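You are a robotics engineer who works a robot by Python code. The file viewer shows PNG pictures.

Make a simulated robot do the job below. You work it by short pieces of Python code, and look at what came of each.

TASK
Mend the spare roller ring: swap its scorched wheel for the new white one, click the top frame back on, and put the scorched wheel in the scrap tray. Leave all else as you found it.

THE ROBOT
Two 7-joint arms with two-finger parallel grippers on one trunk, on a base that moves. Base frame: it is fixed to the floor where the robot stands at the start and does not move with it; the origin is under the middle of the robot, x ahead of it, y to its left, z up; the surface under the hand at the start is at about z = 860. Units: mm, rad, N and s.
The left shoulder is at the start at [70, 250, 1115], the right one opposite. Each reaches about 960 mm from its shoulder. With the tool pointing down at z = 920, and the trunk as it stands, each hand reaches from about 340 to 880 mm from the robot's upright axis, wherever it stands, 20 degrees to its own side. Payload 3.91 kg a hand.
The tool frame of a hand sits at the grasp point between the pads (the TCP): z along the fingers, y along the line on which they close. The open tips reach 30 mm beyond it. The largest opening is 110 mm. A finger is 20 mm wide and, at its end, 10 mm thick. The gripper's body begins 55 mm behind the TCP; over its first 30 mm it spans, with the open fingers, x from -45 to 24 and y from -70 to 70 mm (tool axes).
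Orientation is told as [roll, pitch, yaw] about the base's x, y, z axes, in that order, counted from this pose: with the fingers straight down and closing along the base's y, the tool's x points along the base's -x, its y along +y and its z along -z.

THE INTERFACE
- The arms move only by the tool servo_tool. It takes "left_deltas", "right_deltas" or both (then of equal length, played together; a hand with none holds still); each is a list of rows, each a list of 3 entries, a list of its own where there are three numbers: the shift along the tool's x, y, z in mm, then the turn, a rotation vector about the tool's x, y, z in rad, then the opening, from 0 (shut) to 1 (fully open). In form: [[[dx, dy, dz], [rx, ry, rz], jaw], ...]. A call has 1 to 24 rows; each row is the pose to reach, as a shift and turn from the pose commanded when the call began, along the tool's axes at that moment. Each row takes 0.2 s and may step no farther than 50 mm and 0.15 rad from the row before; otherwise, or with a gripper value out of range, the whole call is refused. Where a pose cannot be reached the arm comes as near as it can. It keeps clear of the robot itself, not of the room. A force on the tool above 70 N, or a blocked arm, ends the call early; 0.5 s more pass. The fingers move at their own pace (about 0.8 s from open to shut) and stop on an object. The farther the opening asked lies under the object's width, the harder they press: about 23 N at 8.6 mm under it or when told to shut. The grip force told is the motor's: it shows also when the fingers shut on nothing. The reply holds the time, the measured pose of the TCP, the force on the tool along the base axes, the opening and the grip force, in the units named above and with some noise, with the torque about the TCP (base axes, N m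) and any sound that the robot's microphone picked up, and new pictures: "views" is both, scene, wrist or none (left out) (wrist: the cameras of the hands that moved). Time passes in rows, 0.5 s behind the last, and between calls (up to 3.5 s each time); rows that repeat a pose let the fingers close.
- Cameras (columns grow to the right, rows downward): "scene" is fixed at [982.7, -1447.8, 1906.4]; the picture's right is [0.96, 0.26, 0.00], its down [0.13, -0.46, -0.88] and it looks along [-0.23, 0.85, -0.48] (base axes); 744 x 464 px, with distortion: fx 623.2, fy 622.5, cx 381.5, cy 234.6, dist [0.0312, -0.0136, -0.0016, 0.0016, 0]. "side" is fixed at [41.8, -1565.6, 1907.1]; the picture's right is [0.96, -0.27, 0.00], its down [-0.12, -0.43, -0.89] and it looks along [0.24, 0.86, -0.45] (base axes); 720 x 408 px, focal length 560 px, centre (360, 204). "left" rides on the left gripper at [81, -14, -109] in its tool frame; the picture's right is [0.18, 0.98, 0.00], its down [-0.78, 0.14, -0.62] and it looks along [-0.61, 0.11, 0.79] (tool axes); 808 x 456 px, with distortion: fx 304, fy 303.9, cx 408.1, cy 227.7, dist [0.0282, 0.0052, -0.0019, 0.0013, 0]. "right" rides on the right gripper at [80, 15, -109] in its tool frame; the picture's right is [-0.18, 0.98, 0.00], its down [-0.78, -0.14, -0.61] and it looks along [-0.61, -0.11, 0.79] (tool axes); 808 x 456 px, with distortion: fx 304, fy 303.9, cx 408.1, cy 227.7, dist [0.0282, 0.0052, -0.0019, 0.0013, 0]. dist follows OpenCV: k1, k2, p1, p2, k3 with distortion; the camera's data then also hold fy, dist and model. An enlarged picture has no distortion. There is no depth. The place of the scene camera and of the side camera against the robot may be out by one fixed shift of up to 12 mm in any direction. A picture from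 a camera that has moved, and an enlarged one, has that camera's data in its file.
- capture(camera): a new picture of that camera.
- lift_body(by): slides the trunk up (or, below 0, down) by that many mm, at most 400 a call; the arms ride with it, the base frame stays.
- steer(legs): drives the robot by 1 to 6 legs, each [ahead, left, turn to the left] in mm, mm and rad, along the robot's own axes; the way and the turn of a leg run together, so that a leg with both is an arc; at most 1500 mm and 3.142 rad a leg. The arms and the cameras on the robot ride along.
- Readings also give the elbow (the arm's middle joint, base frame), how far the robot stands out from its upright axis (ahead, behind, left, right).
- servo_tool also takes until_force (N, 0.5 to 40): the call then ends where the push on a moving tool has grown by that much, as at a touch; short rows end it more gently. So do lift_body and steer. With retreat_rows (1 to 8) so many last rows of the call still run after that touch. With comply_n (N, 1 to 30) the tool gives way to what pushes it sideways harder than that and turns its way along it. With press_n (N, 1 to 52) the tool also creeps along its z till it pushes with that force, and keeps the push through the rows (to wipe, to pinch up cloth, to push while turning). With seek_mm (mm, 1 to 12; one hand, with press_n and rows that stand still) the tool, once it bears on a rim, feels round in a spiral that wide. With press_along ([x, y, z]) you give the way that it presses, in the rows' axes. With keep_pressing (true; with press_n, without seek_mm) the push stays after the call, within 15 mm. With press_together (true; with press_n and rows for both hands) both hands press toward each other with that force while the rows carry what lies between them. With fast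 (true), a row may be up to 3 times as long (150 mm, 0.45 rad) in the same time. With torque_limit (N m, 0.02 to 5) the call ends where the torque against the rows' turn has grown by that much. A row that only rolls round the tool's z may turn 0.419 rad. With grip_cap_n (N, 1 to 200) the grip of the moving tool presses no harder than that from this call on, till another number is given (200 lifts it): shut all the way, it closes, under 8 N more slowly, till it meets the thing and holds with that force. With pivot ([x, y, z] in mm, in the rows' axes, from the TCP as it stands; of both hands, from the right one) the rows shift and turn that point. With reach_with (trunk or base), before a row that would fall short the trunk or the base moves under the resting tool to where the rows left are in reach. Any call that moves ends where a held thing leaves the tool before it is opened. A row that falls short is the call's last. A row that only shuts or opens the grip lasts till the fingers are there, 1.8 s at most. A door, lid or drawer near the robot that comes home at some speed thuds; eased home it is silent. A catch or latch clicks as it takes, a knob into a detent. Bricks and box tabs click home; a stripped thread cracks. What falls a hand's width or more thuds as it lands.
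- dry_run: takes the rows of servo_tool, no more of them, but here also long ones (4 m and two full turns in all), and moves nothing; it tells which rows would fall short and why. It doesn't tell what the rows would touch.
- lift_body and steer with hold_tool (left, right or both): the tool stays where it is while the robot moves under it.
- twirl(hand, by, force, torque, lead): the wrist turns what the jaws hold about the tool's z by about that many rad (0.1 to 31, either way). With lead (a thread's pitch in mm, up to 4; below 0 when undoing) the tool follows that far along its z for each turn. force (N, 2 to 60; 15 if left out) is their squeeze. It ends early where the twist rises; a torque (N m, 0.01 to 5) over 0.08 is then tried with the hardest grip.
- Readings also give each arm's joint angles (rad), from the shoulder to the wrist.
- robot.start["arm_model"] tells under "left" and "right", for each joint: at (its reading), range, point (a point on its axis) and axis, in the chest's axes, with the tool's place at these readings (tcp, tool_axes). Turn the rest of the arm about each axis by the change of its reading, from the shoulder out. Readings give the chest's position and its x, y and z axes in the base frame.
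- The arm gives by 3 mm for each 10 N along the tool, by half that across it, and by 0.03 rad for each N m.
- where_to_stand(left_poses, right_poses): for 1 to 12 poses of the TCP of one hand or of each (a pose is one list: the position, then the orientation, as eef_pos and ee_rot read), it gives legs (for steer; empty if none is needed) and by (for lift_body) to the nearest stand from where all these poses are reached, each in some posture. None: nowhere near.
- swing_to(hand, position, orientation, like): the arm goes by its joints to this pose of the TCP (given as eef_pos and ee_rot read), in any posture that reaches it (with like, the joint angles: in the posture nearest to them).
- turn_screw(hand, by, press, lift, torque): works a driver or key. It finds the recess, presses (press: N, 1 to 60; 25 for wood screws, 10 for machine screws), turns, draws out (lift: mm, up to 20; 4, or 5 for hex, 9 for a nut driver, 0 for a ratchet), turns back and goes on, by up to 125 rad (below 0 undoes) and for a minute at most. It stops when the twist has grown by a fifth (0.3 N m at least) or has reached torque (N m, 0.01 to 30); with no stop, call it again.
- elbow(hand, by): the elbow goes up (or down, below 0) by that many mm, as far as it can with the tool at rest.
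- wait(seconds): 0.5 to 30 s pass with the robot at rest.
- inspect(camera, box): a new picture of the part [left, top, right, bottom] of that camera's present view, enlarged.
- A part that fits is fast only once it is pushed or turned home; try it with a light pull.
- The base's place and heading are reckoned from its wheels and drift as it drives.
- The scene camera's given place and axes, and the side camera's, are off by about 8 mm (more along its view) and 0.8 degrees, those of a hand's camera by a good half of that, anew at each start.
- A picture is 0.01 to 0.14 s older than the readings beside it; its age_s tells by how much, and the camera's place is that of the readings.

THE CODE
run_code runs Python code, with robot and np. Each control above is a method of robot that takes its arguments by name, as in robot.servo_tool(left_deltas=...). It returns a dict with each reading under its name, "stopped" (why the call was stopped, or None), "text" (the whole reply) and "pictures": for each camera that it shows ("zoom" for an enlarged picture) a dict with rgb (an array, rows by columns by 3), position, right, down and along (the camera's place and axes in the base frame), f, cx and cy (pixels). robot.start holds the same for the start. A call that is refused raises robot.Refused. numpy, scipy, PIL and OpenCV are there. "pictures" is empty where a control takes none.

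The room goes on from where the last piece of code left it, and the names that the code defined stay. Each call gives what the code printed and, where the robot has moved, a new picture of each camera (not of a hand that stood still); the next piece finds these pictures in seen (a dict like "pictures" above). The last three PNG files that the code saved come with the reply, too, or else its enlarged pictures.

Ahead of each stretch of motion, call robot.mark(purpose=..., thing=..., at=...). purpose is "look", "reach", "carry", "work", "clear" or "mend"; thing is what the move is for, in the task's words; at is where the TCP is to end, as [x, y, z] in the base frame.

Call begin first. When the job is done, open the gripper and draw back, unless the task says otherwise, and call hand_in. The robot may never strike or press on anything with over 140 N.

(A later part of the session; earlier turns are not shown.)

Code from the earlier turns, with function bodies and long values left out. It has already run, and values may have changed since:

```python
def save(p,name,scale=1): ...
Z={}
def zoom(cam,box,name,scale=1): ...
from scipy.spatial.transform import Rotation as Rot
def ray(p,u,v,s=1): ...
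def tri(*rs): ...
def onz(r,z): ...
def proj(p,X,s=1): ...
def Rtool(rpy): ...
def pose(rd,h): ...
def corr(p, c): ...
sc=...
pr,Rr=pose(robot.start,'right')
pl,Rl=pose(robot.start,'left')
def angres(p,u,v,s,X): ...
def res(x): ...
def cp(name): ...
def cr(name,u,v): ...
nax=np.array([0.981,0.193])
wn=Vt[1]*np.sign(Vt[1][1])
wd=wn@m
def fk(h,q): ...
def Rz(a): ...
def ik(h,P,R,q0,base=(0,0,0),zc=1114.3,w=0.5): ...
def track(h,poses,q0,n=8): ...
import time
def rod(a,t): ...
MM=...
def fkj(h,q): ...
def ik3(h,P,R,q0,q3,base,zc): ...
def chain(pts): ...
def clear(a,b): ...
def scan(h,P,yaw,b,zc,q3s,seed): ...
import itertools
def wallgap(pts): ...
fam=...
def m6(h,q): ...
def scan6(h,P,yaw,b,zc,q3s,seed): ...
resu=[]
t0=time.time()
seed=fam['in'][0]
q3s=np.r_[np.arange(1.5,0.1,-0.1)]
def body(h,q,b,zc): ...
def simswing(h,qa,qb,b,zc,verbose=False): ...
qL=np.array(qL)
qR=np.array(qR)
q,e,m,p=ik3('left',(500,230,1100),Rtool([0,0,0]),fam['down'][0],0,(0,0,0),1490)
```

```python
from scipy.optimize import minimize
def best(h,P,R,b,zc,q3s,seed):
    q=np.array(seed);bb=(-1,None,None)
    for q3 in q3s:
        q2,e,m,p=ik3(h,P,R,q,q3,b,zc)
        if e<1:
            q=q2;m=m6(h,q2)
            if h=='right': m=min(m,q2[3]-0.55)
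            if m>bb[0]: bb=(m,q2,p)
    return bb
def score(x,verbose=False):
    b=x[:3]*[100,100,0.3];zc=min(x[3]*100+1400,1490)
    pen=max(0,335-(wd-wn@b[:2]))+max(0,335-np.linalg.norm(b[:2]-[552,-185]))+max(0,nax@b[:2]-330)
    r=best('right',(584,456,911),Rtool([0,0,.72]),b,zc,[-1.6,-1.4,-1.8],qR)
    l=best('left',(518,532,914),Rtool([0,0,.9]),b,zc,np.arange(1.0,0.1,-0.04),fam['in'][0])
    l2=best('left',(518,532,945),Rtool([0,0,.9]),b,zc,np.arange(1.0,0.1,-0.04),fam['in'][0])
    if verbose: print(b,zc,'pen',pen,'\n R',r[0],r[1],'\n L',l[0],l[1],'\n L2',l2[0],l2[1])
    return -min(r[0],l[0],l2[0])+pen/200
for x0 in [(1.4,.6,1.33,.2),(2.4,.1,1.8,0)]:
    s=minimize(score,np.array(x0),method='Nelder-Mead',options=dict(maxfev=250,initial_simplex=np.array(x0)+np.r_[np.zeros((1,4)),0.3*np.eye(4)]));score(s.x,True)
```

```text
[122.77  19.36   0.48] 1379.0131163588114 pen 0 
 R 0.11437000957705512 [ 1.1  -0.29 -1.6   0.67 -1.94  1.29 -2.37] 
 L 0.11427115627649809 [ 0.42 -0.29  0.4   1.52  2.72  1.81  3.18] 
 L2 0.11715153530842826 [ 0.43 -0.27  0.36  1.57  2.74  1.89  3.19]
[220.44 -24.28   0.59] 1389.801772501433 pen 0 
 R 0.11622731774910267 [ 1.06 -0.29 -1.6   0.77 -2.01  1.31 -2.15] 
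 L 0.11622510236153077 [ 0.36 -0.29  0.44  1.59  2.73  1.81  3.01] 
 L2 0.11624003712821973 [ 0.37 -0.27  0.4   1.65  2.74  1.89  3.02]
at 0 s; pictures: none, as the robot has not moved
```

```python
from scipy.spatial.transform import Slerp
def rows_from(p0,Ra,wps):
    out=[]
    for P,R,j in wps:
        out.append([(Ra.T@(np.array(P)-p0)).round(3).tolist(),Rot.from_matrix(Ra.T@R).as_rotvec().round(5).tolist(),float(j)])
    return out
def torobot(P,yaw,b,dz,Rt=None):
    B=Rz(b[2]);R=Rtool([0,0,yaw]) if Rt is None else Rt
    return B.T@(np.array(P,float)-[b[0],b[1],0])-[0,0,dz],B.T@R
b=(170,0,0.53);dz=272
for yaw in [0.0,0.4]:
    w=[torobot(P,yaw,b,dz)+(1,) for P in [(500,532,1000),(518,532,914),(518,532,950),(400,560,960),(370,530,960),(518,532,914)]]
    print([x[0] for x in w])
    r=robot.dry_run(left_deltas=rows_from(pl,Rl,w));print(r['text'])
w=[torobot(P,y,b,dz)+(1,) for P,y in [((584,400,1000),.72),((584,456,911),.72),((584,456,980),.72),((710,-5,930),0),((787,-96,960),-1.08),((787,-96,911),-1.08),((600,200,980),0),((584,456,911),.72)]]
print([x[0] for x in w])
r=robot.dry_run(right_deltas=rows_from(pr,Rr,w));print(r['text'])
```

```text
[array([553.67, 292.19, 728.  ]), array([569.2 , 283.09, 642.  ]), array([569.2 , 283.09, 678.  ]), array([481.54, 366.9 , 688.  ]), array([440.49, 356.18, 688.  ]), array([569.2 , 283.09, 642.  ])]
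left hand would fall short: row 1, 2, 3, 4, 6 (row 1: the arm would meet the robot's body; short by 116.0 mm and 0.105 rad; another posture of the arm reaches the last pose; with reach_with the robot looks for a place from which the rows are in reach)
[array([553.67, 292.19, 728.  ]), array([569.2 , 283.09, 642.  ]), array([569.2 , 283.09, 678.  ]), array([481.54, 366.9 , 688.  ]), array([440.49, 356.18, 688.  ]), array([569.2 , 283.09, 642.  ])]
left hand would fall short: row 1, 2, 3, 4, 6 (row 1: the arm would meet the robot's body; short by 116.0 mm and 0.017 rad; another posture of the arm reaches the last pose; with reach_with the robot looks for a place from which the rows are in reach)
[array([559.42, 135.83, 728.  ]), array([587.73, 184.15, 639.  ]), array([587.73, 184.15, 708.  ]), array([ 463.39, -277.3 ,  658.  ]), array([ 483.82, -394.74,  688.  ]), array([ 483.82, -394.74,  639.  ]), array([472.11, -44.82, 708.  ]), array([587.73, 184.15, 639.  ])]
every row is in reach
at 0 s; pictures: scene, side
```

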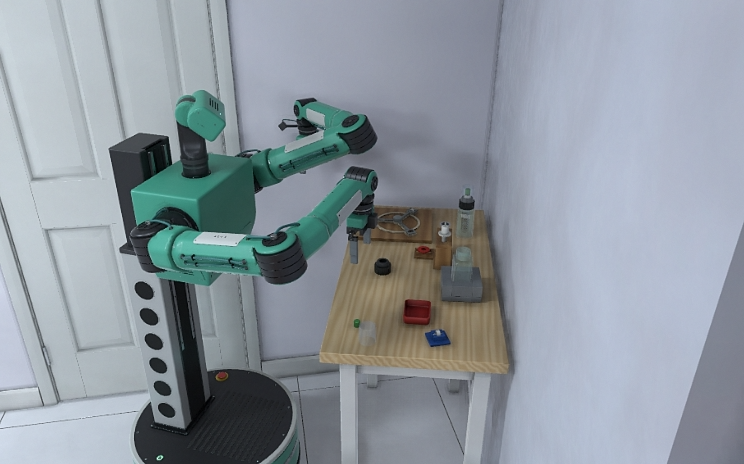

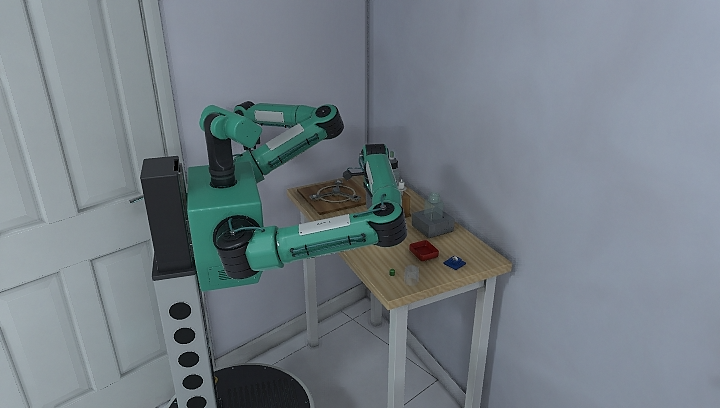

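```python
def dl(wps,right=None):
    kw=dict(left_deltas=rows_from(pl,Rl,[(P,Rtool(e) if np.ndim(e)==1 else Rtool([0,0,e]),1) for P,e in wps]))
    if right is not None: kw['right_deltas']=rows_from(pr,Rr,[(right,Rtool([0,0,0]),1)]*len(wps))
    return robot.dry_run(**kw)['text']
far=(500,-350,900)
print(1,dl([((553,292,728),-.3),((569,283,642),-.3)],far))
print(2,dl([((300,520,750),0),((480,420,700),-.3),((569,283,680),-.3),((569,283,642),-.3)],far))
for y in [500,450,400,350,320]:
    print(y,dl([((350,550,750),0),((560,y,720),-.3),((560,y,642),-.3)],far))
for y in [500,450,400,350,300]:
    print('high',y,dl([((500,y,1000),0),((500,y,914),0)],far))
```

```text
1 left hand would fall short: row 1, 2 (row 1: the arm would meet the robot's body; short by 118.0 mm and 0.07 rad; another posture of the arm reaches the last pose; with reach_with the robot looks for a place from which the rows are in reach)
2 left hand would fall short: row 3 (row 3: joint 2, 3 at its end (1 is at the shoulder); short by 16.0 mm and 0.0 rad; another posture of the arm reaches the last pose; with reach_with the robot looks for a place from which the rows are in reach)
500 every row is in reach
450 every row is in reach
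400 every row is in reach
350 every row is in reach
320 every row is in reach
high 500 every row is in reach
high 450 every row is in reach
high 400 every row is in reach
high 350 left hand would fall short: row 1, 2 (row 1: the arm would meet the robot's body; short by 38.0 mm and 0.0 rad; another posture of the arm reaches the last pose; with reach_with the robot looks for a place from which the rows are in reach)
high 300 left hand would fall short: row 1, 2 (row 1: the arm would meet the robot's body; short by 108.0 mm and 0.0 rad; another posture of the arm reaches the last pose; with reach_with the robot looks for a place from which the rows are in reach)
at 0 s; pictures: scene, side
```

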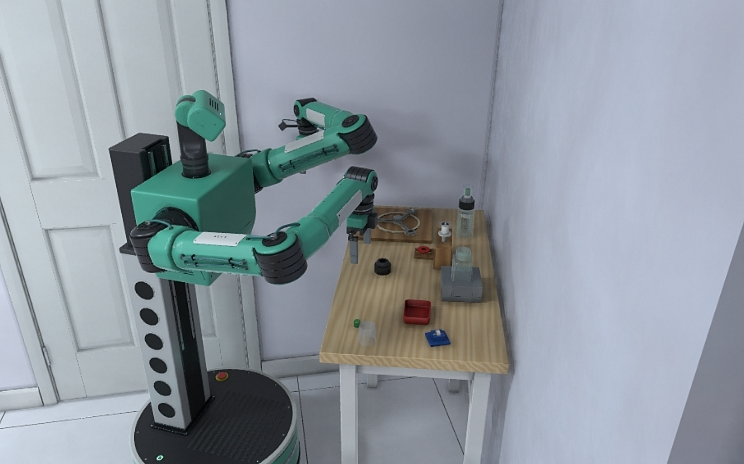

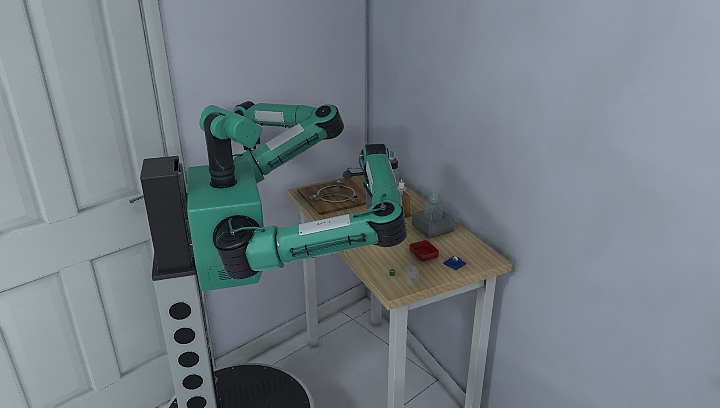

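```python
def okL(x,y,dz):
    t=dl([((350,550,990-dz),0),((x-30,y+50,990-dz),-.3),((x,y,960-dz),-.3),((x,y,914-dz),-.3)],far)
    return 'every row' in t,t
def okR(x,y,dz):
    w=[(np.array(P,float),Rtool([0,0,.25]),1) for P in [(x-30,y-100,990-dz),(x,y,960-dz),(x,y,911-dz)]]
    t=robot.dry_run(right_deltas=rows_from(pr,Rr,w))['text'];return 'every row' in t,t
t0=time.time()
for dz in [0,120,240]:
    for x in [480,560,630]:
        lo,hi=200,440
        for i in range(5):
            m=(lo+hi)/2
            if okL(x-20,m,dz)[0]: hi=m
            else: lo=m
        a=hi;ta=okL(x-20,lo,dz)[1][28:100]
        lo,hi=100,340
        for i in range(5):
            m=(lo+hi)/2
            if okR(x,m,dz)[0]: lo=m
            else: hi=m
        print(dz,x,'left min y',a,'right max y',lo,'slack',lo+98-a,ta,'|',okR(x,hi,dz)[1][28:100])
print(time.time()-t0)
```

```text
0 480 left min y 372.5 right max y 295.0 slack 20.5 row 3, 4 (row 3: the arm would meet the robot's body; short by 10.0 mm a |  row 2, 3 (row 2: joint 2 at its end (1 is at the shoulder); short by 6.
0 560 left min y 365.0 right max y 272.5 slack 5.5 row 3, 4 (row 3: the arm would meet the robot's body; short by 11.0 mm a |  row 2, 3 (row 2: joint 2 at its end (1 is at the shoulder); short by 4.
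0 630 left min y 342.5 right max y 235.0 slack -9.5 row 3 (row 3: the arm would meet the robot's body; short by 10.0 mm and  |  row 2 (row 2: joint 2 at its end (1 is at the shoulder); short by 4.0 m
120 480 left min y 357.5 right max y 287.5 slack 28.0 row 3 (row 3: the arm would meet the robot's body; short by 9.0 mm and 0 |  row 3 (row 3: joint 2 at its end (1 is at the shoulder); short by 24.0 
120 560 left min y 342.5 right max y 265.0 slack 20.5 row 3, 4 (row 3: the arm would meet the robot's body; short by 17.0 mm a |  row 3 (row 3: joint 2 at its end (1 is at the shoulder); short by 12.0 
120 630 left min y 320.0 right max y 227.5 slack 5.5 row 3 (row 3: the arm would meet the robot's body; short by 23.0 mm and  |  row 3 (row 3: joint 2 at its end (1 is at the shoulder); short by 6.0 m
240 480 left min y 335.0 right max y 265.0 slack 28.0 row 3 (row 3: joint 2, 3 at its end (1 is at the shoulder); short by 10. |  row 3 (row 3: the arm would meet the robot's body; short by 25.0 mm and
240 560 left min y 312.5 right max y 235.0 slack 20.5 row 3 (row 3: the arm would meet the robot's body; short by 21.0 mm and  |  row 3 (row 3: the arm would meet the robot's body; short by 12.0 mm and
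240 630 left min y 282.5 right max y 190.0 slack 5.5 row 3 (row 3: the arm would meet the robot's body; short by 26.0 mm and  |  row 3 (row 3: the arm would meet the robot's body; short by 9.0 mm and 
54.37417149543762
at 0 s; pictures: scene, side
```

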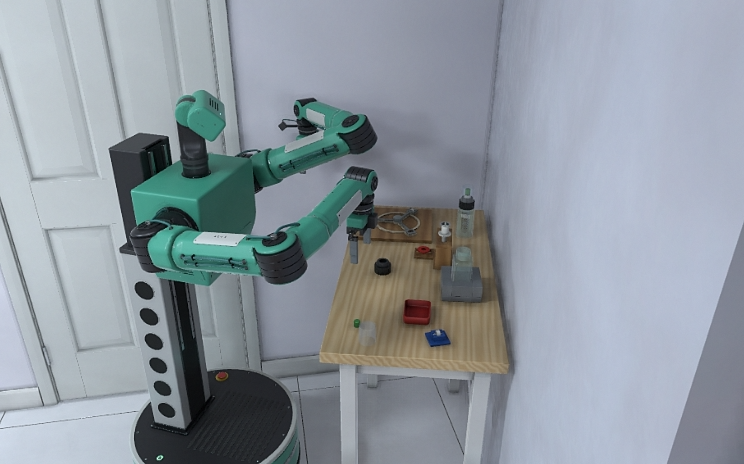

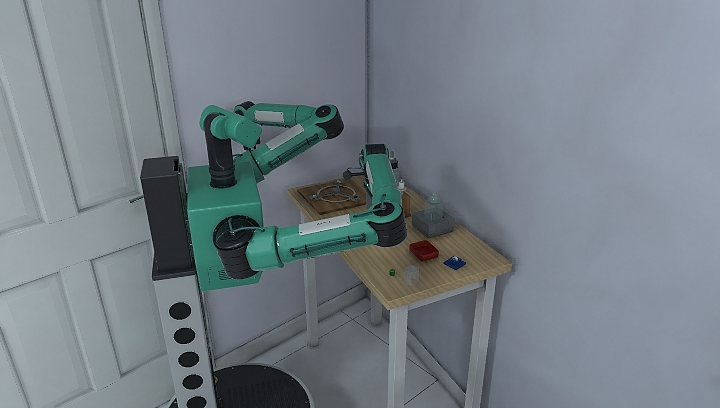

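```python
def Rlean(yaw,lean_dir,tilt):
    ax=np.array([-np.sin(lean_dir),np.cos(lean_dir),0])  # wrist leans toward lean_dir
    return Rot.from_rotvec(ax*tilt).as_matrix()@Rtool([0,0,yaw])
d2r=np.pi/180
b=(178,74,0.3);dz=120
for yaw,ld,tl in [(71,71,20),(-109,71,20),(41,131,0),(-49,131,15),(11,101,0),(71,71,12)]:
    Rt=Rlean(yaw*d2r,ld*d2r,tl*d2r);print(yaw,ld,tl,'z',Rt[:,2])
    for P in [(518,532,912),(380,530,970)]:
        q=qL.copy();o=[]
        for q3 in np.arange(1.3,2.56,0.15):
            q,e,m,p=ik3('left',P,Rt,q,q3,b,1114+dz)
            if q3>1.7: print('   ',P,q,round(e),round(m,2),p[3].round())
    w=[torobot(P,0,b,dz,Rt)+(1,) for P in [(510,525,1020),(518,532,912),(518,532,960),(380,530,970),(518,532,960),(518,532,912)]]
    print(robot.dry_run(left_deltas=rows_from(pl,Rl,w))['text'])
```

```text
71 71 20 z [-0.11 -0.32 -0.94]
    (518, 532, 912) [ 1.39 -0.6   1.75  1.93  1.67  1.68  2.73] 0 -0.2 [ 553.  232. 1171.]
    (518, 532, 912) [ 1.51 -0.58  1.9   1.93  1.6   1.57  2.72] 0 -0.18 [ 560.  243. 1209.]
    (518, 532, 912) [ 1.63 -0.53  2.05  1.93  1.52  1.45  2.72] 0 -0.13 [ 564.  259. 1249.]
    (518, 532, 912) [ 1.75 -0.47  2.2   1.93  1.44  1.32  2.73] 0 -0.07 [ 564.  282. 1289.]
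    (518, 532, 912) [ 1.86 -0.38  2.35  1.93  1.34  1.18  2.76] 0 0.02 [ 559.  312. 1331.]
    (518, 532, 912) [ 1.97 -0.27  2.5   1.93  1.22  1.03  2.81] 0 0.07 [ 547.  351. 1371.]
    (380, 530, 970) [ 1.46 -0.53  1.75  2.29  1.53  1.69  2.3 ] 0 -0.13 [ 562.  261. 1195.]
    (380, 530, 970) [ 1.62 -0.5   1.9   2.29  1.48  1.55  2.31] 0 -0.1 [ 566.  274. 1246.]
    (380, 530, 970) [ 1.77 -0.44  2.05  2.29  1.42  1.39  2.33] 0 -0.04 [ 564.  295. 1299.]
    (380, 530, 970) [ 1.92 -0.35  2.2   2.29  1.35  1.22  2.37] 0 0.05 [ 552.  324. 1355.]
    (380, 530, 970) [ 2.07 -0.23  2.35  2.29  1.24  1.02  2.43] 0 0.17 [ 528.  365. 1413.]
    (380, 530, 970) [ 2.23 -0.05  2.5   2.29  1.07  0.79  2.56] 0 0.07 [ 485.  422. 1467.]
every row is in reach
-109 71 20 z [-0.11 -0.32 -0.94]
    (518, 532, 912) [ 1.39 -0.6   1.75  1.93  1.67  1.68 -0.42] 0 -0.2 [ 553.  232. 1171.]
    (518, 532, 912) [ 1.51 -0.58  1.9   1.93  1.6   1.57 -0.42] 0 -0.18 [ 560.  243. 1209.]
    (518, 532, 912) [ 1.63 -0.53  2.05  1.93  1.52  1.45 -0.42] 0 -0.13 [ 564.  259. 1249.]
    (518, 532, 912) [ 1.75 -0.47  2.2   1.93  1.44  1.32 -0.41] 0 -0.07 [ 564.  282. 1289.]
    (518, 532, 912) [ 1.86 -0.38  2.35  1.93  1.34  1.18 -0.38] 0 0.02 [ 559.  312. 1331.]
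    (518, 532, 912) [ 1.97 -0.27  2.5   1.93  1.22  1.03 -0.33] 0 0.07 [ 547.  351. 1371.]
    (380, 530, 970) [ 1.46 -0.53  1.75  2.29  1.53  1.69 -0.84] 0 -0.13 [ 562.  261. 1195.]
    (380, 530, 970) [ 1.62 -0.5   1.9   2.29  1.48  1.55 -0.83] 0 -0.1 [ 566.  274. 1246.]
    (380, 530, 970) [ 1.77 -0.44  2.05  2.29  1.42  1.39 -0.81] 0 -0.04 [ 564.  295. 1299.]
    (380, 530, 970) [ 1.92 -0.35  2.2   2.29  1.35  1.22 -0.78] 0 0.05 [ 552.  324. 1355.]
    (380, 530, 970) [ 2.07 -0.23  2.35  2.29  1.24  1.02 -0.71] 0 0.17 [ 528.  365. 1413.]
    (380, 530, 970) [ 2.23 -0.05  2.5   2.29  1.07  0.79 -0.59] 0 0.07 [ 485.  422. 1467.]
every row is in reach
41 131 0 z [ 0.  0. -1.]
    (518, 532, 912) [ 1.39 -0.77  1.75  2.09  1.84  1.38  2.2 ] 0 -0.37 [ 531.  170. 1178.]
    (518, 532, 912) [ 1.52 -0.75  1.9   2.09  1.79  1.28  2.17] 0 -0.34 [ 539.  179. 1213.]
    (518, 532, 912) [ 1.64 -0.71  2.05  2.09  1.74  1.17  2.15] 0 -0.3 [ 545.  193. 1249.]
    (518, 532, 912) [ 1.76 -0.65  2.2   2.09  1.69  1.05  2.13] 0 -0.25 [ 549.  212. 1287.]
    (518, 532, 912) [ 1.88 -0.57  2.35  2.09  1.63  0.92  2.11] 0 -0.16 [ 549.  240. 1328.]
    (518, 532, 912) [ 1.99 -0.46  2.5   2.09  1.56  0.76  2.11] 0 -0.05 [ 543.  277. 1369.]
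    (380, 530, 970) [ 1.46 -0.69  1.75  2.46  1.81  1.48  1.76] 0 -0.29 [ 547.  201. 1198.]
    (380, 530, 970) [ 1.61 -0.66  1.9   2.46  1.78  1.36  1.74] 0 -0.25 [ 552.  213. 1243.]
    (380, 530, 970) [ 1.76 -0.6   2.05  2.46  1.76  1.22  1.71] 0 -0.2 [ 553.  230. 1292.]
    (380, 530, 970) [ 1.91 -0.53  2.2   2.46  1.73  1.06  1.68] 0 -0.12 [ 548.  255. 1344.]
    (380, 530, 970) [ 2.06 -0.41  2.35  2.46  1.7   0.87  1.64] 0 -0.01 [ 533.  292. 1400.]
    (380, 530, 970) [ 2.21 -0.25  2.5   2.46  1.67  0.64  1.6 ] 0 0.05 [ 503.  346. 1457.]
left hand would fall short: row 1, 2, 3, 4, 5, 6 (row 1: the arm would meet the robot's body; short by 61.0 mm and 0.07 rad; another posture of the arm reaches the last pose; with reach_with the robot looks for a place from which the rows are in reach)
-49 131 15 z [ 0.17 -0.2  -0.97]
    (518, 532, 912) [ 1.36 -0.66  1.75  2.11  1.99  1.63  0.49] 0 -0.26 [ 545.  210. 1165.]
    (518, 532, 912) [ 1.5  -0.63  1.9   2.11  1.93  1.52  0.45] 0 -0.23 [ 554.  221. 1204.]
    (518, 532, 912) [ 1.63 -0.59  2.05  2.11  1.88  1.4   0.41] 0 -0.19 [ 559.  238. 1245.]
    (518, 532, 912) [ 1.75 -0.52  2.2   2.11  1.82  1.27  0.37] 0 -0.12 [ 561.  262. 1288.]
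    (518, 532, 912) [ 1.87 -0.43  2.35  2.11  1.76  1.12  0.33] 0 -0.03 [ 557.  294. 1333.]
    (518, 532, 912) [ 1.99 -0.3   2.5   2.11  1.69  0.95  0.3 ] 0 0.07 [ 544.  337. 1378.]
    (380, 530, 970) [ 1.43 -0.52  1.75  2.44  1.85  1.77  0.05] 0 -0.12 [ 562.  266. 1183.]
    (380, 530, 970) [ 1.6  -0.48  1.9   2.44  1.8   1.61  0.01] 0 -0.08 [ 568.  281. 1239.]
    (380, 530, 970) [ 1.76 -0.42  2.05  2.44  1.75  1.44 -0.03] 0 -0.01 [ 565.  304. 1299.]
    (380, 530, 970) [ 1.93 -0.32  2.2   2.44  1.71  1.24 -0.06] 0 0.07 [ 550.  337. 1362.]
    (380, 530, 970) [ 2.11 -0.17  2.35  2.44  1.66  1.   -0.09] 0 0.07 [ 518.  385. 1428.]
    (380, 530, 970) [ 2.3   0.05  2.5   2.44  1.59  0.7  -0.11] 0 0.07 [ 455.  454. 1490.]
every row is in reach
11 101 0 z [ 0.  0. -1.]
    (518, 532, 912) [ 1.39 -0.77  1.75  2.09  1.84  1.38  1.67] 0 -0.37 [ 531.  170. 1178.]
    (518, 532, 912) [ 1.52 -0.75  1.9   2.09  1.79  1.28  1.65] 0 -0.34 [ 539.  179. 1213.]
    (518, 532, 912) [ 1.64 -0.71  2.05  2.09  1.74  1.17  1.62] 0 -0.3 [ 545.  193. 1249.]
    (518, 532, 912) [ 1.76 -0.65  2.2   2.09  1.69  1.05  1.61] 0 -0.25 [ 549.  213. 1287.]
    (518, 532, 912) [ 1.88 -0.57  2.35  2.09  1.63  0.92  1.59] 0 -0.16 [ 549.  240. 1328.]
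    (518, 532, 912) [ 1.99 -0.46  2.5   2.09  1.56  0.76  1.59] 0 -0.05 [ 543.  277. 1369.]
    (380, 530, 970) [ 1.46 -0.69  1.75  2.46  1.81  1.48  1.24] 0 -0.29 [ 547.  201. 1198.]
    (380, 530, 970) [ 1.61 -0.66  1.9   2.46  1.78  1.36  1.21] 0 -0.25 [ 552.  213. 1243.]
    (380, 530, 970) [ 1.76 -0.6   2.05  2.46  1.76  1.22  1.18] 0 -0.2 [ 553.  230. 1292.]
    (380, 530, 970) [ 1.91 -0.53  2.2   2.46  1.73  1.06  1.15] 0 -0.12 [ 548.  255. 1344.]
    (380, 530, 970) [ 2.06 -0.41  2.35  2.46  1.7   0.87  1.12] 0 -0.01 [ 533.  292. 1400.]
    (380, 530, 970) [ 2.21 -0.25  2.5   2.46  1.67  0.64  1.08] 0 0.05 [ 503.  346. 1457.]
left hand would fall short: row 1, 2, 3, 4, 5, 6 (row 1: the arm would meet the robot's body; short by 61.0 mm and 0.017 rad; another posture of the arm reaches the last pose; with reach_with the robot looks for a place from which the rows are in reach)
71 71 12 z [-0.07 -0.2  -0.98]
    (518, 532, 912) [ 1.4  -0.67  1.75  2.    1.73  1.56  2.72] 0 -0.27 [ 546.  207. 1176.]
    (518, 532, 912) [ 1.52 -0.64  1.9   2.    1.67  1.45  2.71] 0 -0.24 [ 553.  218. 1213.]
    (518, 532, 912) [ 1.64 -0.6   2.05  2.    1.6   1.34  2.7 ] 0 -0.2 [ 558.  233. 1252.]
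    (518, 532, 912) [ 1.76 -0.54  2.2   2.    1.53  1.21  2.7 ] 0 -0.14 [ 559.  255. 1292.]
    (518, 532, 912) [ 1.88 -0.45  2.35  2.    1.44  1.07  2.72] 0 -0.05 [ 556.  284. 1333.]
    (518, 532, 912) [ 1.98 -0.34  2.5   2.    1.33  0.91  2.75] 0 0.06 [ 546.  323. 1374.]
    (380, 530, 970) [ 1.47 -0.59  1.75  2.36  1.63  1.6   2.3 ] 0 -0.19 [ 558.  238. 1199.]
    (380, 530, 970) [ 1.63 -0.56  1.9   2.36  1.59  1.46  2.29] 0 -0.16 [ 562.  251. 1249.]
    (380, 530, 970) [ 1.78 -0.5   2.05  2.36  1.54  1.31  2.29] 0 -0.1 [ 560.  270. 1301.]
    (380, 530, 970) [ 1.93 -0.42  2.2   2.36  1.48  1.14  2.3 ] 0 -0.01 [ 551.  298. 1356.]
    (380, 530, 970) [ 2.08 -0.29  2.35  2.36  1.4   0.94  2.33] 0 0.11 [ 529.  338. 1413.]
    (380, 530, 970) [ 2.24 -0.12  2.5   2.36  1.27  0.7   2.41] 0 0.07 [ 490.  395. 1469.]
every row is in reach
at 0 s; pictures: scene, side
```

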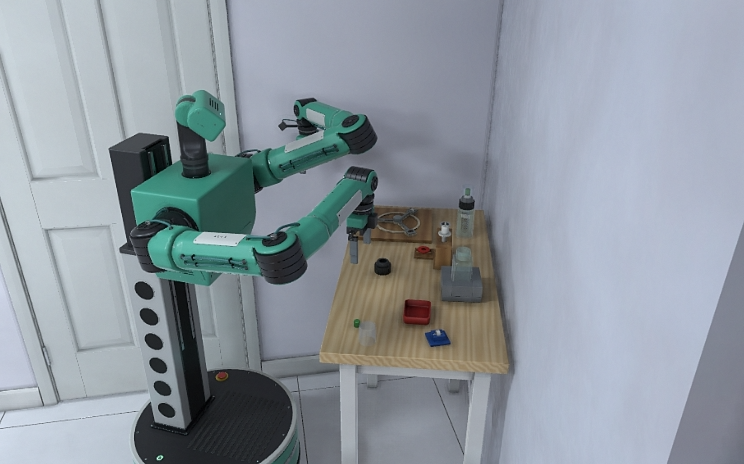

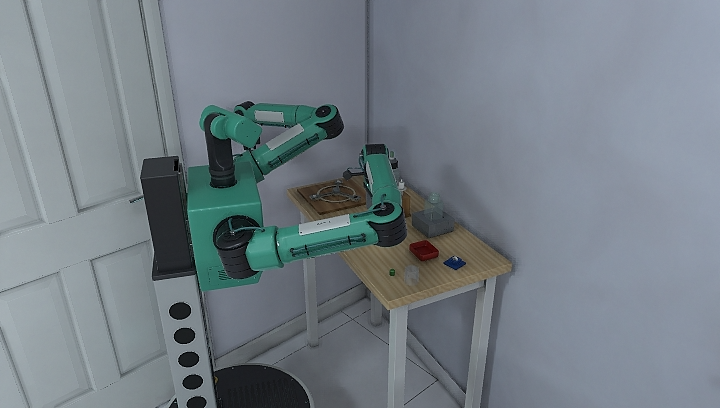

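```python
from scipy.interpolate import CubicSpline, PchipInterpolator
ST={'rd':robot.start}
def upd(r):
    ST['rd']=r;return r
def cur(h): return pose(ST['rd'],h)
def brief(r,hs=('left','right')):
    print('stopped:',r['stopped'],'clock',r['clock'],'base',r.get('robot x, y, heading'),'chest',r.get('chest position'))
    for h in hs:
        print(h,np.array(r[h+'_eef_pos']),np.round(r[h+'_ee_rot'],3).tolist(),'F',r[h+'_ft_force'],'T',r[h+'_ft_torque'],'w',r[h+'_width'],'g',r[h+'_gripper_force'],'\n    q',r[h+'_joint angles'],'elbow',r[h+'_elbow'])
    ex=[l for l in r['text'].split('\n') if not any(l.startswith(k) for k in ['left_','right_','clock','chest','stands','trunk','robot x'])]
    print(ex)
def path(h,wps,n=None,vmax=45,wmax=0.135,start=None,j0=None,ease=True):
    """wps: [(P,R,jaw)], smooth path through them"""
    p0,Ra=cur(h) if start is None else start
    j0=ST['rd'][h+'_width']/110 if j0 is None else j0
    Ps=np.array([p0]+[w[0] for w in wps],float);Rs=Rot.from_matrix([Ra]+[w[1] for w in wps]);J=np.clip([j0]+[w[2] for w in wps],0,1)
    seg=np.maximum(np.linalg.norm(np.diff(Ps,axis=0),axis=1)/vmax,(Rs[:-1].inv()*Rs[1:]).magnitude()/wmax)+1e-6
    s=np.r_[0,np.cumsum(seg)];f=PchipInterpolator(s,Ps);sl=Slerp(s,Rs)
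    N=n or max(2,int(np.ceil(s[-1]+(1.5 if ease else 0))))
    while True:
        v=np.ones(N)
        if ease and N>=4: v[0]=v[-1]=0.45;v[1]=v[-2]=0.85
        t=np.clip(np.cumsum(v)/v.sum()*s[-1],0,s[-1]);P=f(t);R=sl(t)
        ok=np.linalg.norm(np.diff(np.r_[[p0],P],axis=0),axis=1).max()<49.5 and (Rot.concatenate([Rs[:1],R[:-1]]).inv()*R).magnitude().max()<0.148
        if ok or N>=24: break
        N+=1
    return rows_from(p0,Ra,list(zip(P,R.as_matrix(),np.interp(t,s,J))))
RL=Rlean(71*d2r,71*d2r,20*d2r)
robot.mark(purpose='reach',thing='top frame of the roller ring',at=[510,525,1010])
r=upd(robot.lift_body(by=120,hold_tool='both'));brief(r)
PL,RLr=torobot((510,525,1010),0,b,0,RL)
la=path('left',[(PL,RLr,0.55)]);ra=path('right',[((480,-80,1010),Rtool([0,0,0.3]),0.3)],n=len(la))
print(len(la),len(ra),robot.dry_run(left_deltas=la,right_deltas=ra)['text'])
```

```text
stopped: None clock 2.4 base [-1.1, -2.9, 0.001] chest [5.4, 1.0, 1231.9]
left [ 171.4  551.7 1066.4] [-0.002, 0.002, 0.001] F [0.0, 0.8, -0.1] T [0.01, -0.02, 0.01] w 110.0 g 0.0 
    q [1.85, 0.138, 1.58, 2.4, 1.417, 1.339, 0.623] elbow [448.9, 323.3, 1343.1]
right [ 532.8   23.4 1052.5] [0.001, 0.002, -0.001] F [-0.3, -0.8, -1.0] T [-0.01, 0.02, -0.01] w 110.0 g 0.0 
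    q [1.618, 0.281, -1.597, 1.719, -1.531, 1.55, -1.703] elbow [458.6, -342.2, 1252.4]
[]
10 10 every row is in reach
at 2 s; pictures: scene, side
```

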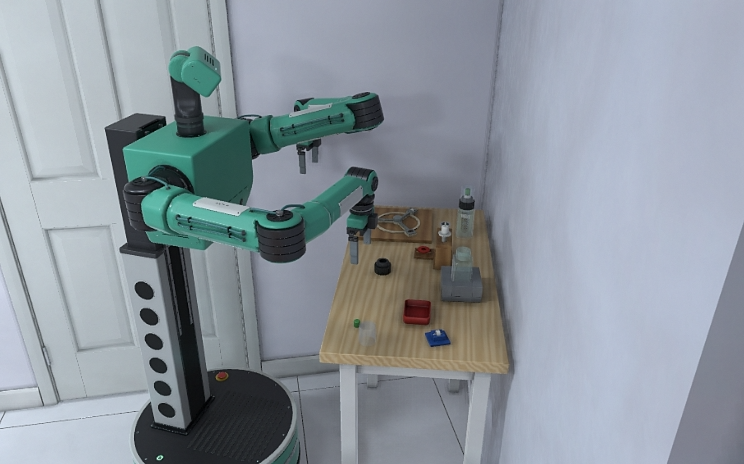

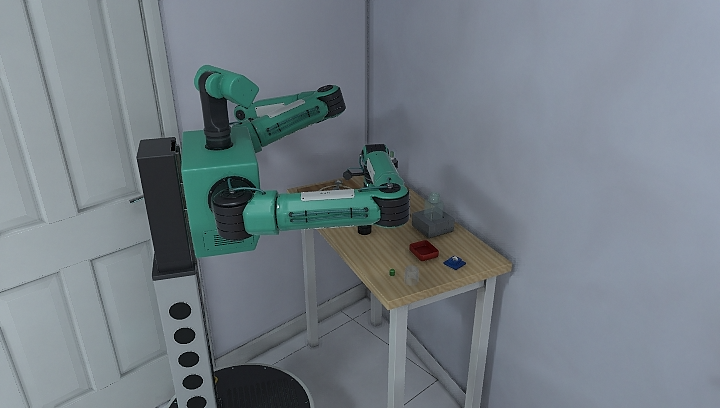

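```python
RD={}
def zoom(cam,box,name,scale=1.5):
    r=robot.inspect(camera=cam,box=box);p=r['pictures']['zoom'];Z[name]=p;sc[name]=scale;RD[name]=ST['rd'];save(p,name+'.png',scale);return p
zoom('scene',[288,138,332,180],'s11')
r=upd(robot.servo_tool(left_deltas=la,right_deltas=ra));brief(r)
```

```text
stopped: None clock 7.1 base [-1.1, -2.9, 0.001] chest [5.6, -0.8, 1235.2]
left [ 447.5  331.7 1010.1] [0.005, 0.347, 0.937] F [0.8, -0.3, 0.1] T [0.0, -0.01, 0.0] w 61.2 g 0.0 
    q [2.187, -0.339, 2.445, 2.046, 1.075, 1.127, 2.862] elbow [392.4, 129.1, 1446.4]
right [ 477.6  -80.3 1012. ] [0.004, 0.001, 0.301] F [0.2, -0.5, 0.1] T [0.01, -0.04, 0.01] w 33.3 g 0.0 
    q [1.562, 0.562, -1.648, 2.04, -1.618, 1.497, -1.965] elbow [417.9, -445.9, 1228.8]
["left joints allow a turn about the tool's z of: [5.934, 0.0]", "right joints allow a turn about the tool's z of: [4.887, -1.047]"]
at 7 s; pictures: scene, right, left, side, s11.png
```

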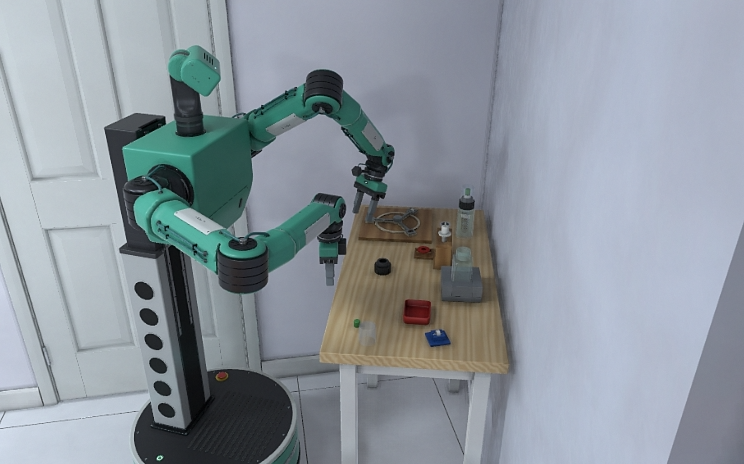

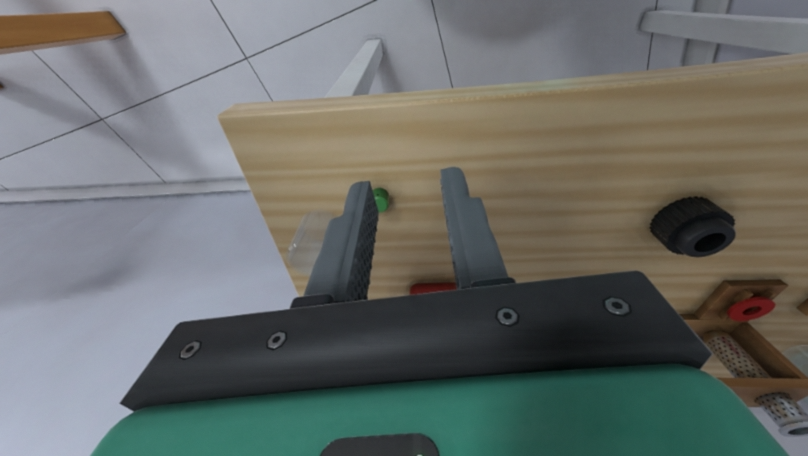

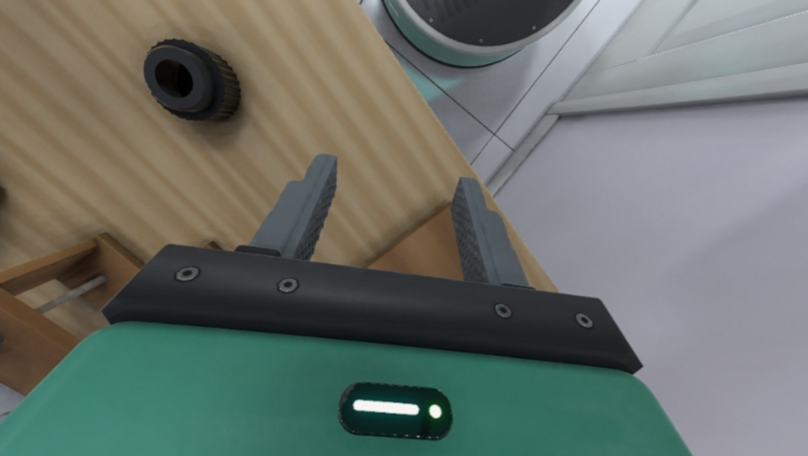

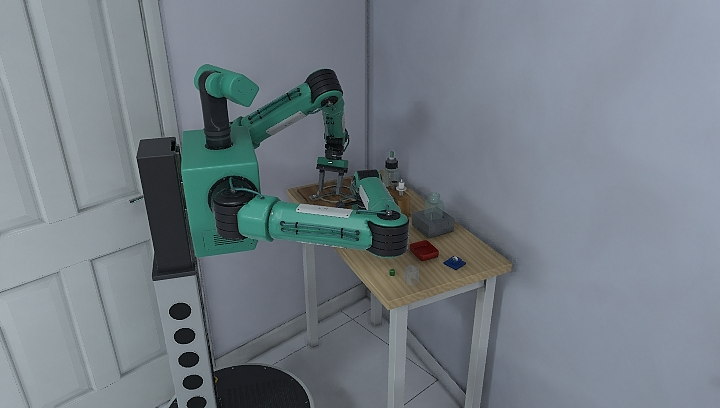

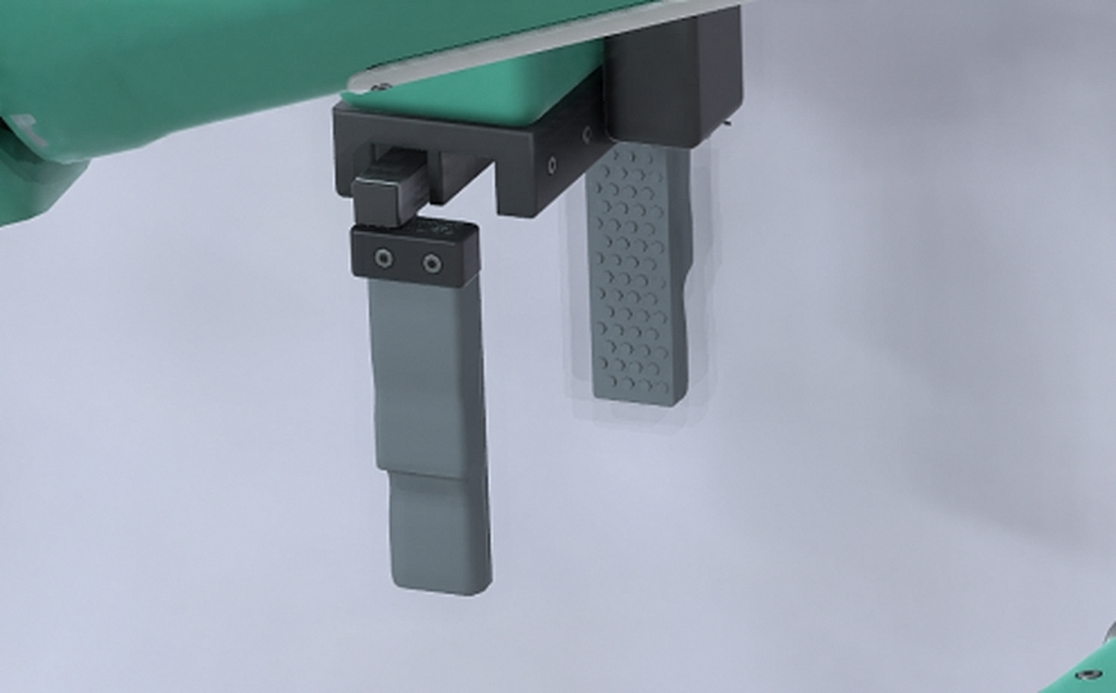

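```python
zoom('left',[300,130,500,280],'l5',1.4)
zoom('right',[200,80,480,240],'r5',1.4)
zoom('scene',[350,188,426,248],'s12',1.5)
```

```text
at 7 s; pictures: l5.png, r5.png, s12.png
```

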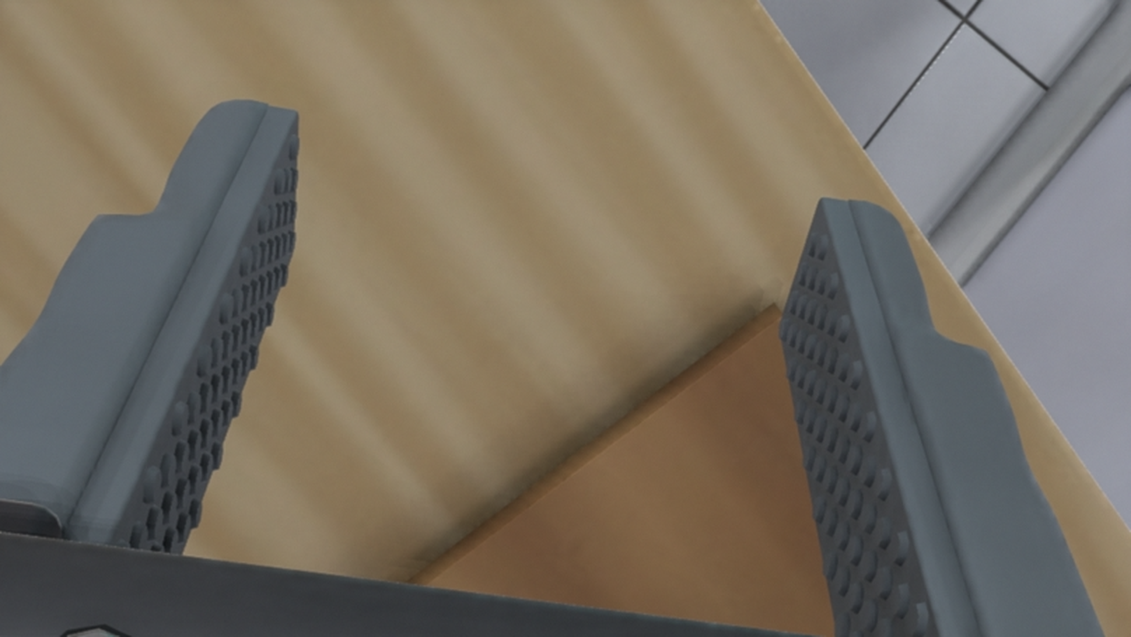

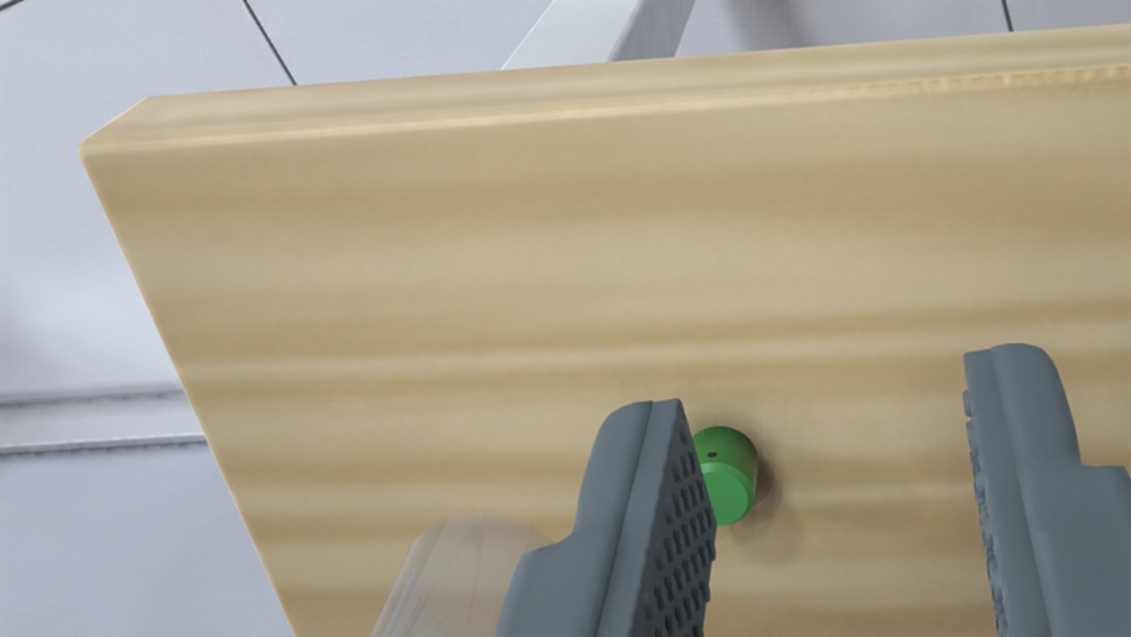

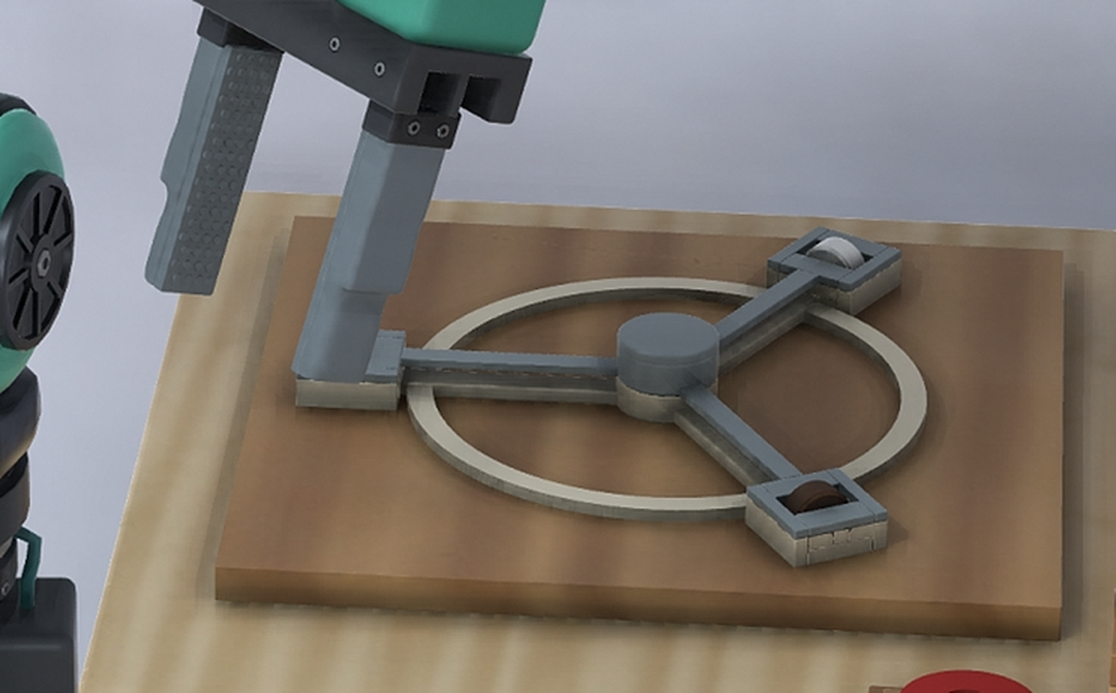

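```python
zoom('left',[120,20,280,140],'l6',1.4)
zoom('right',[630,180,800,330],'r6',1.4)
zoom('side',[296,168,362,216],'d12',1.5)
```

```text
at 7 s; pictures: l6.png, r6.png, d12.png
```

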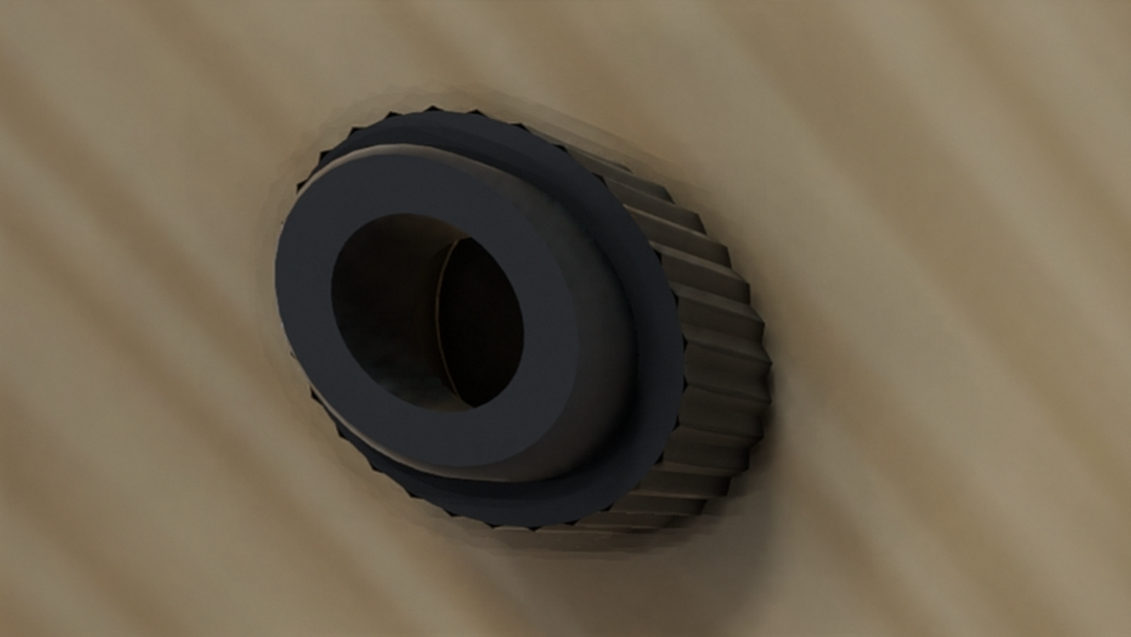

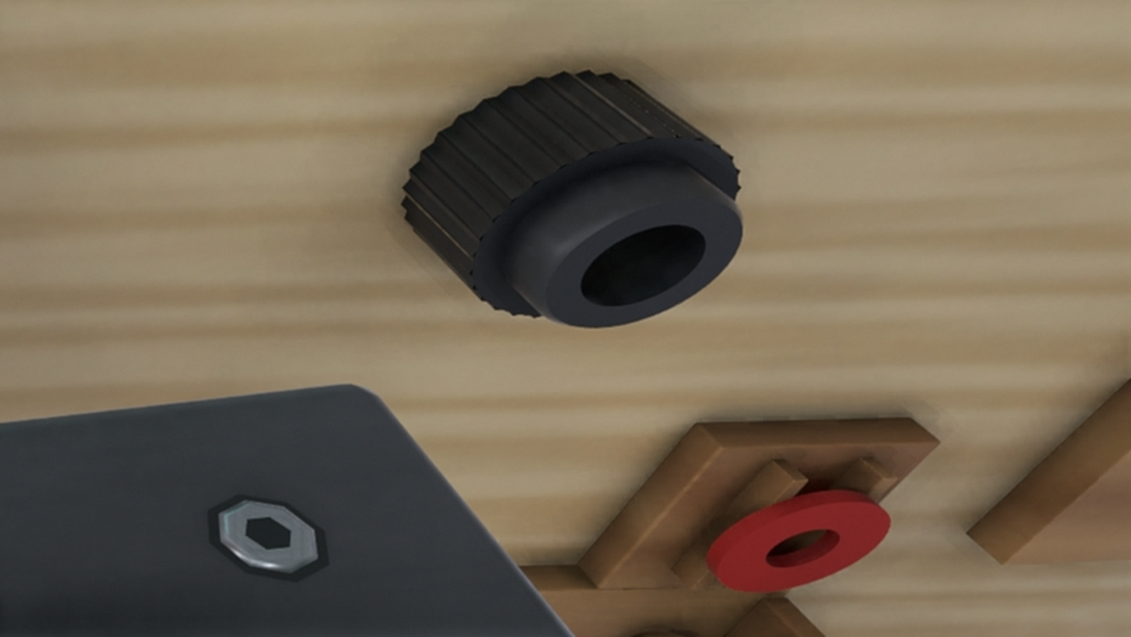

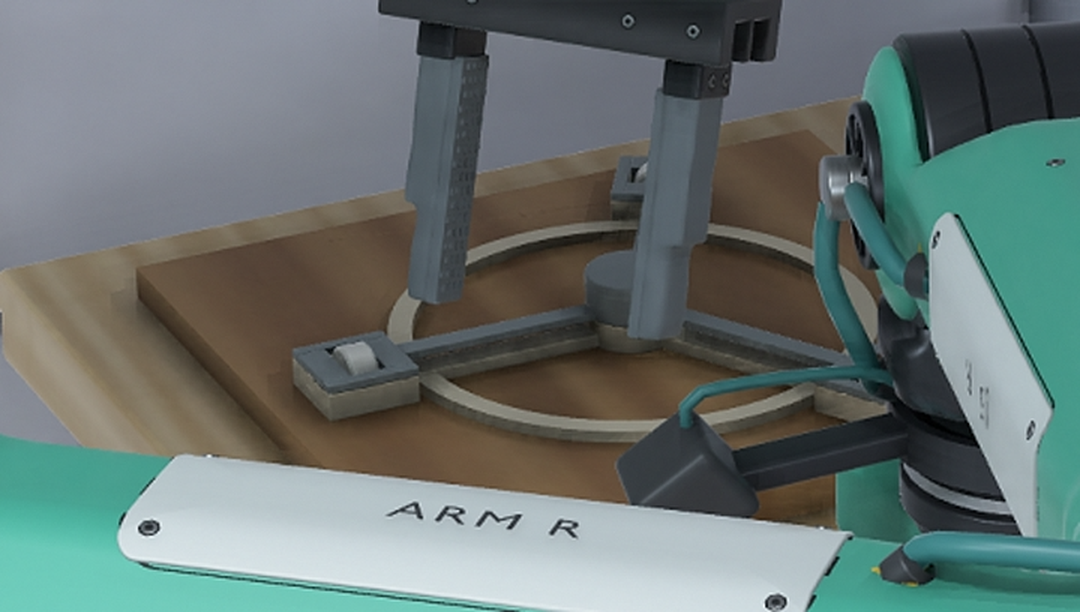

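```python
for i in range(4):
    r=robot.capture(camera='left');p=r['pictures']['left']
    print(list(r.keys()) if i==0 else '',r.get('clock'),r.get('left_eef_pos'),r.get('left_ee_rot'),p['position'],np.round(p['along'],4).tolist())
for n in ['l1','l3','l5','l6','r1','r5','r6']:
    h='left' if n[0]=='l' else 'right';p,R=pose(RD.get(n,robot.start),h)
    print(n,R.T@(Z[n]['position']-p),np.round(R.T@Z[n]['along'],4).tolist(),np.round(R.T@Z[n]['right'],4).tolist())
print(r['text'])
```

```text
['stopped', 'text', 'taken', 'pictures'] None None None [ 437.3  292.3 1140.7] [0.0856, 0.3098, -0.9469]
 None None None [ 437.3  292.3 1140.7] [0.0856, 0.3098, -0.9469]
 None None None [ 437.3  292.3 1140.7] [0.0856, 0.3098, -0.9469]
 None None None [ 437.3  292.3 1140.7] [0.0856, 0.3098, -0.9469]
l1 [  79.73  -13.93 -109.73] [-0.6059, 0.108, 0.7882] [0.1757, 0.9844, 0.0001]
l3 [  79.73  -13.93 -109.73] [-0.6059, 0.108, 0.7882] [0.1757, 0.9844, 0.0001]
l5 [  79.95  -14.56 -110.04] [-0.6044, 0.1105, 0.7889] [0.1781, 0.984, -0.0013]
l6 [  79.95  -14.56 -110.04] [-0.6044, 0.1105, 0.7889] [0.1781, 0.984, -0.0013]
r1 [  81.92   13.53 -110.8 ] [-0.6052, -0.1106, 0.7884] [-0.1793, 0.9838, 0.0003]
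r5 [  81.26   14.95 -110.36] [-0.6073, -0.1095, 0.7869] [-0.1774, 0.9841, -0.0]
r6 [  81.26   14.95 -110.36] [-0.6073, -0.1095, 0.7869] [-0.1774, 0.9841, -0.0]
taken
at 7 s; pictures: none, as the robot has not moved
```

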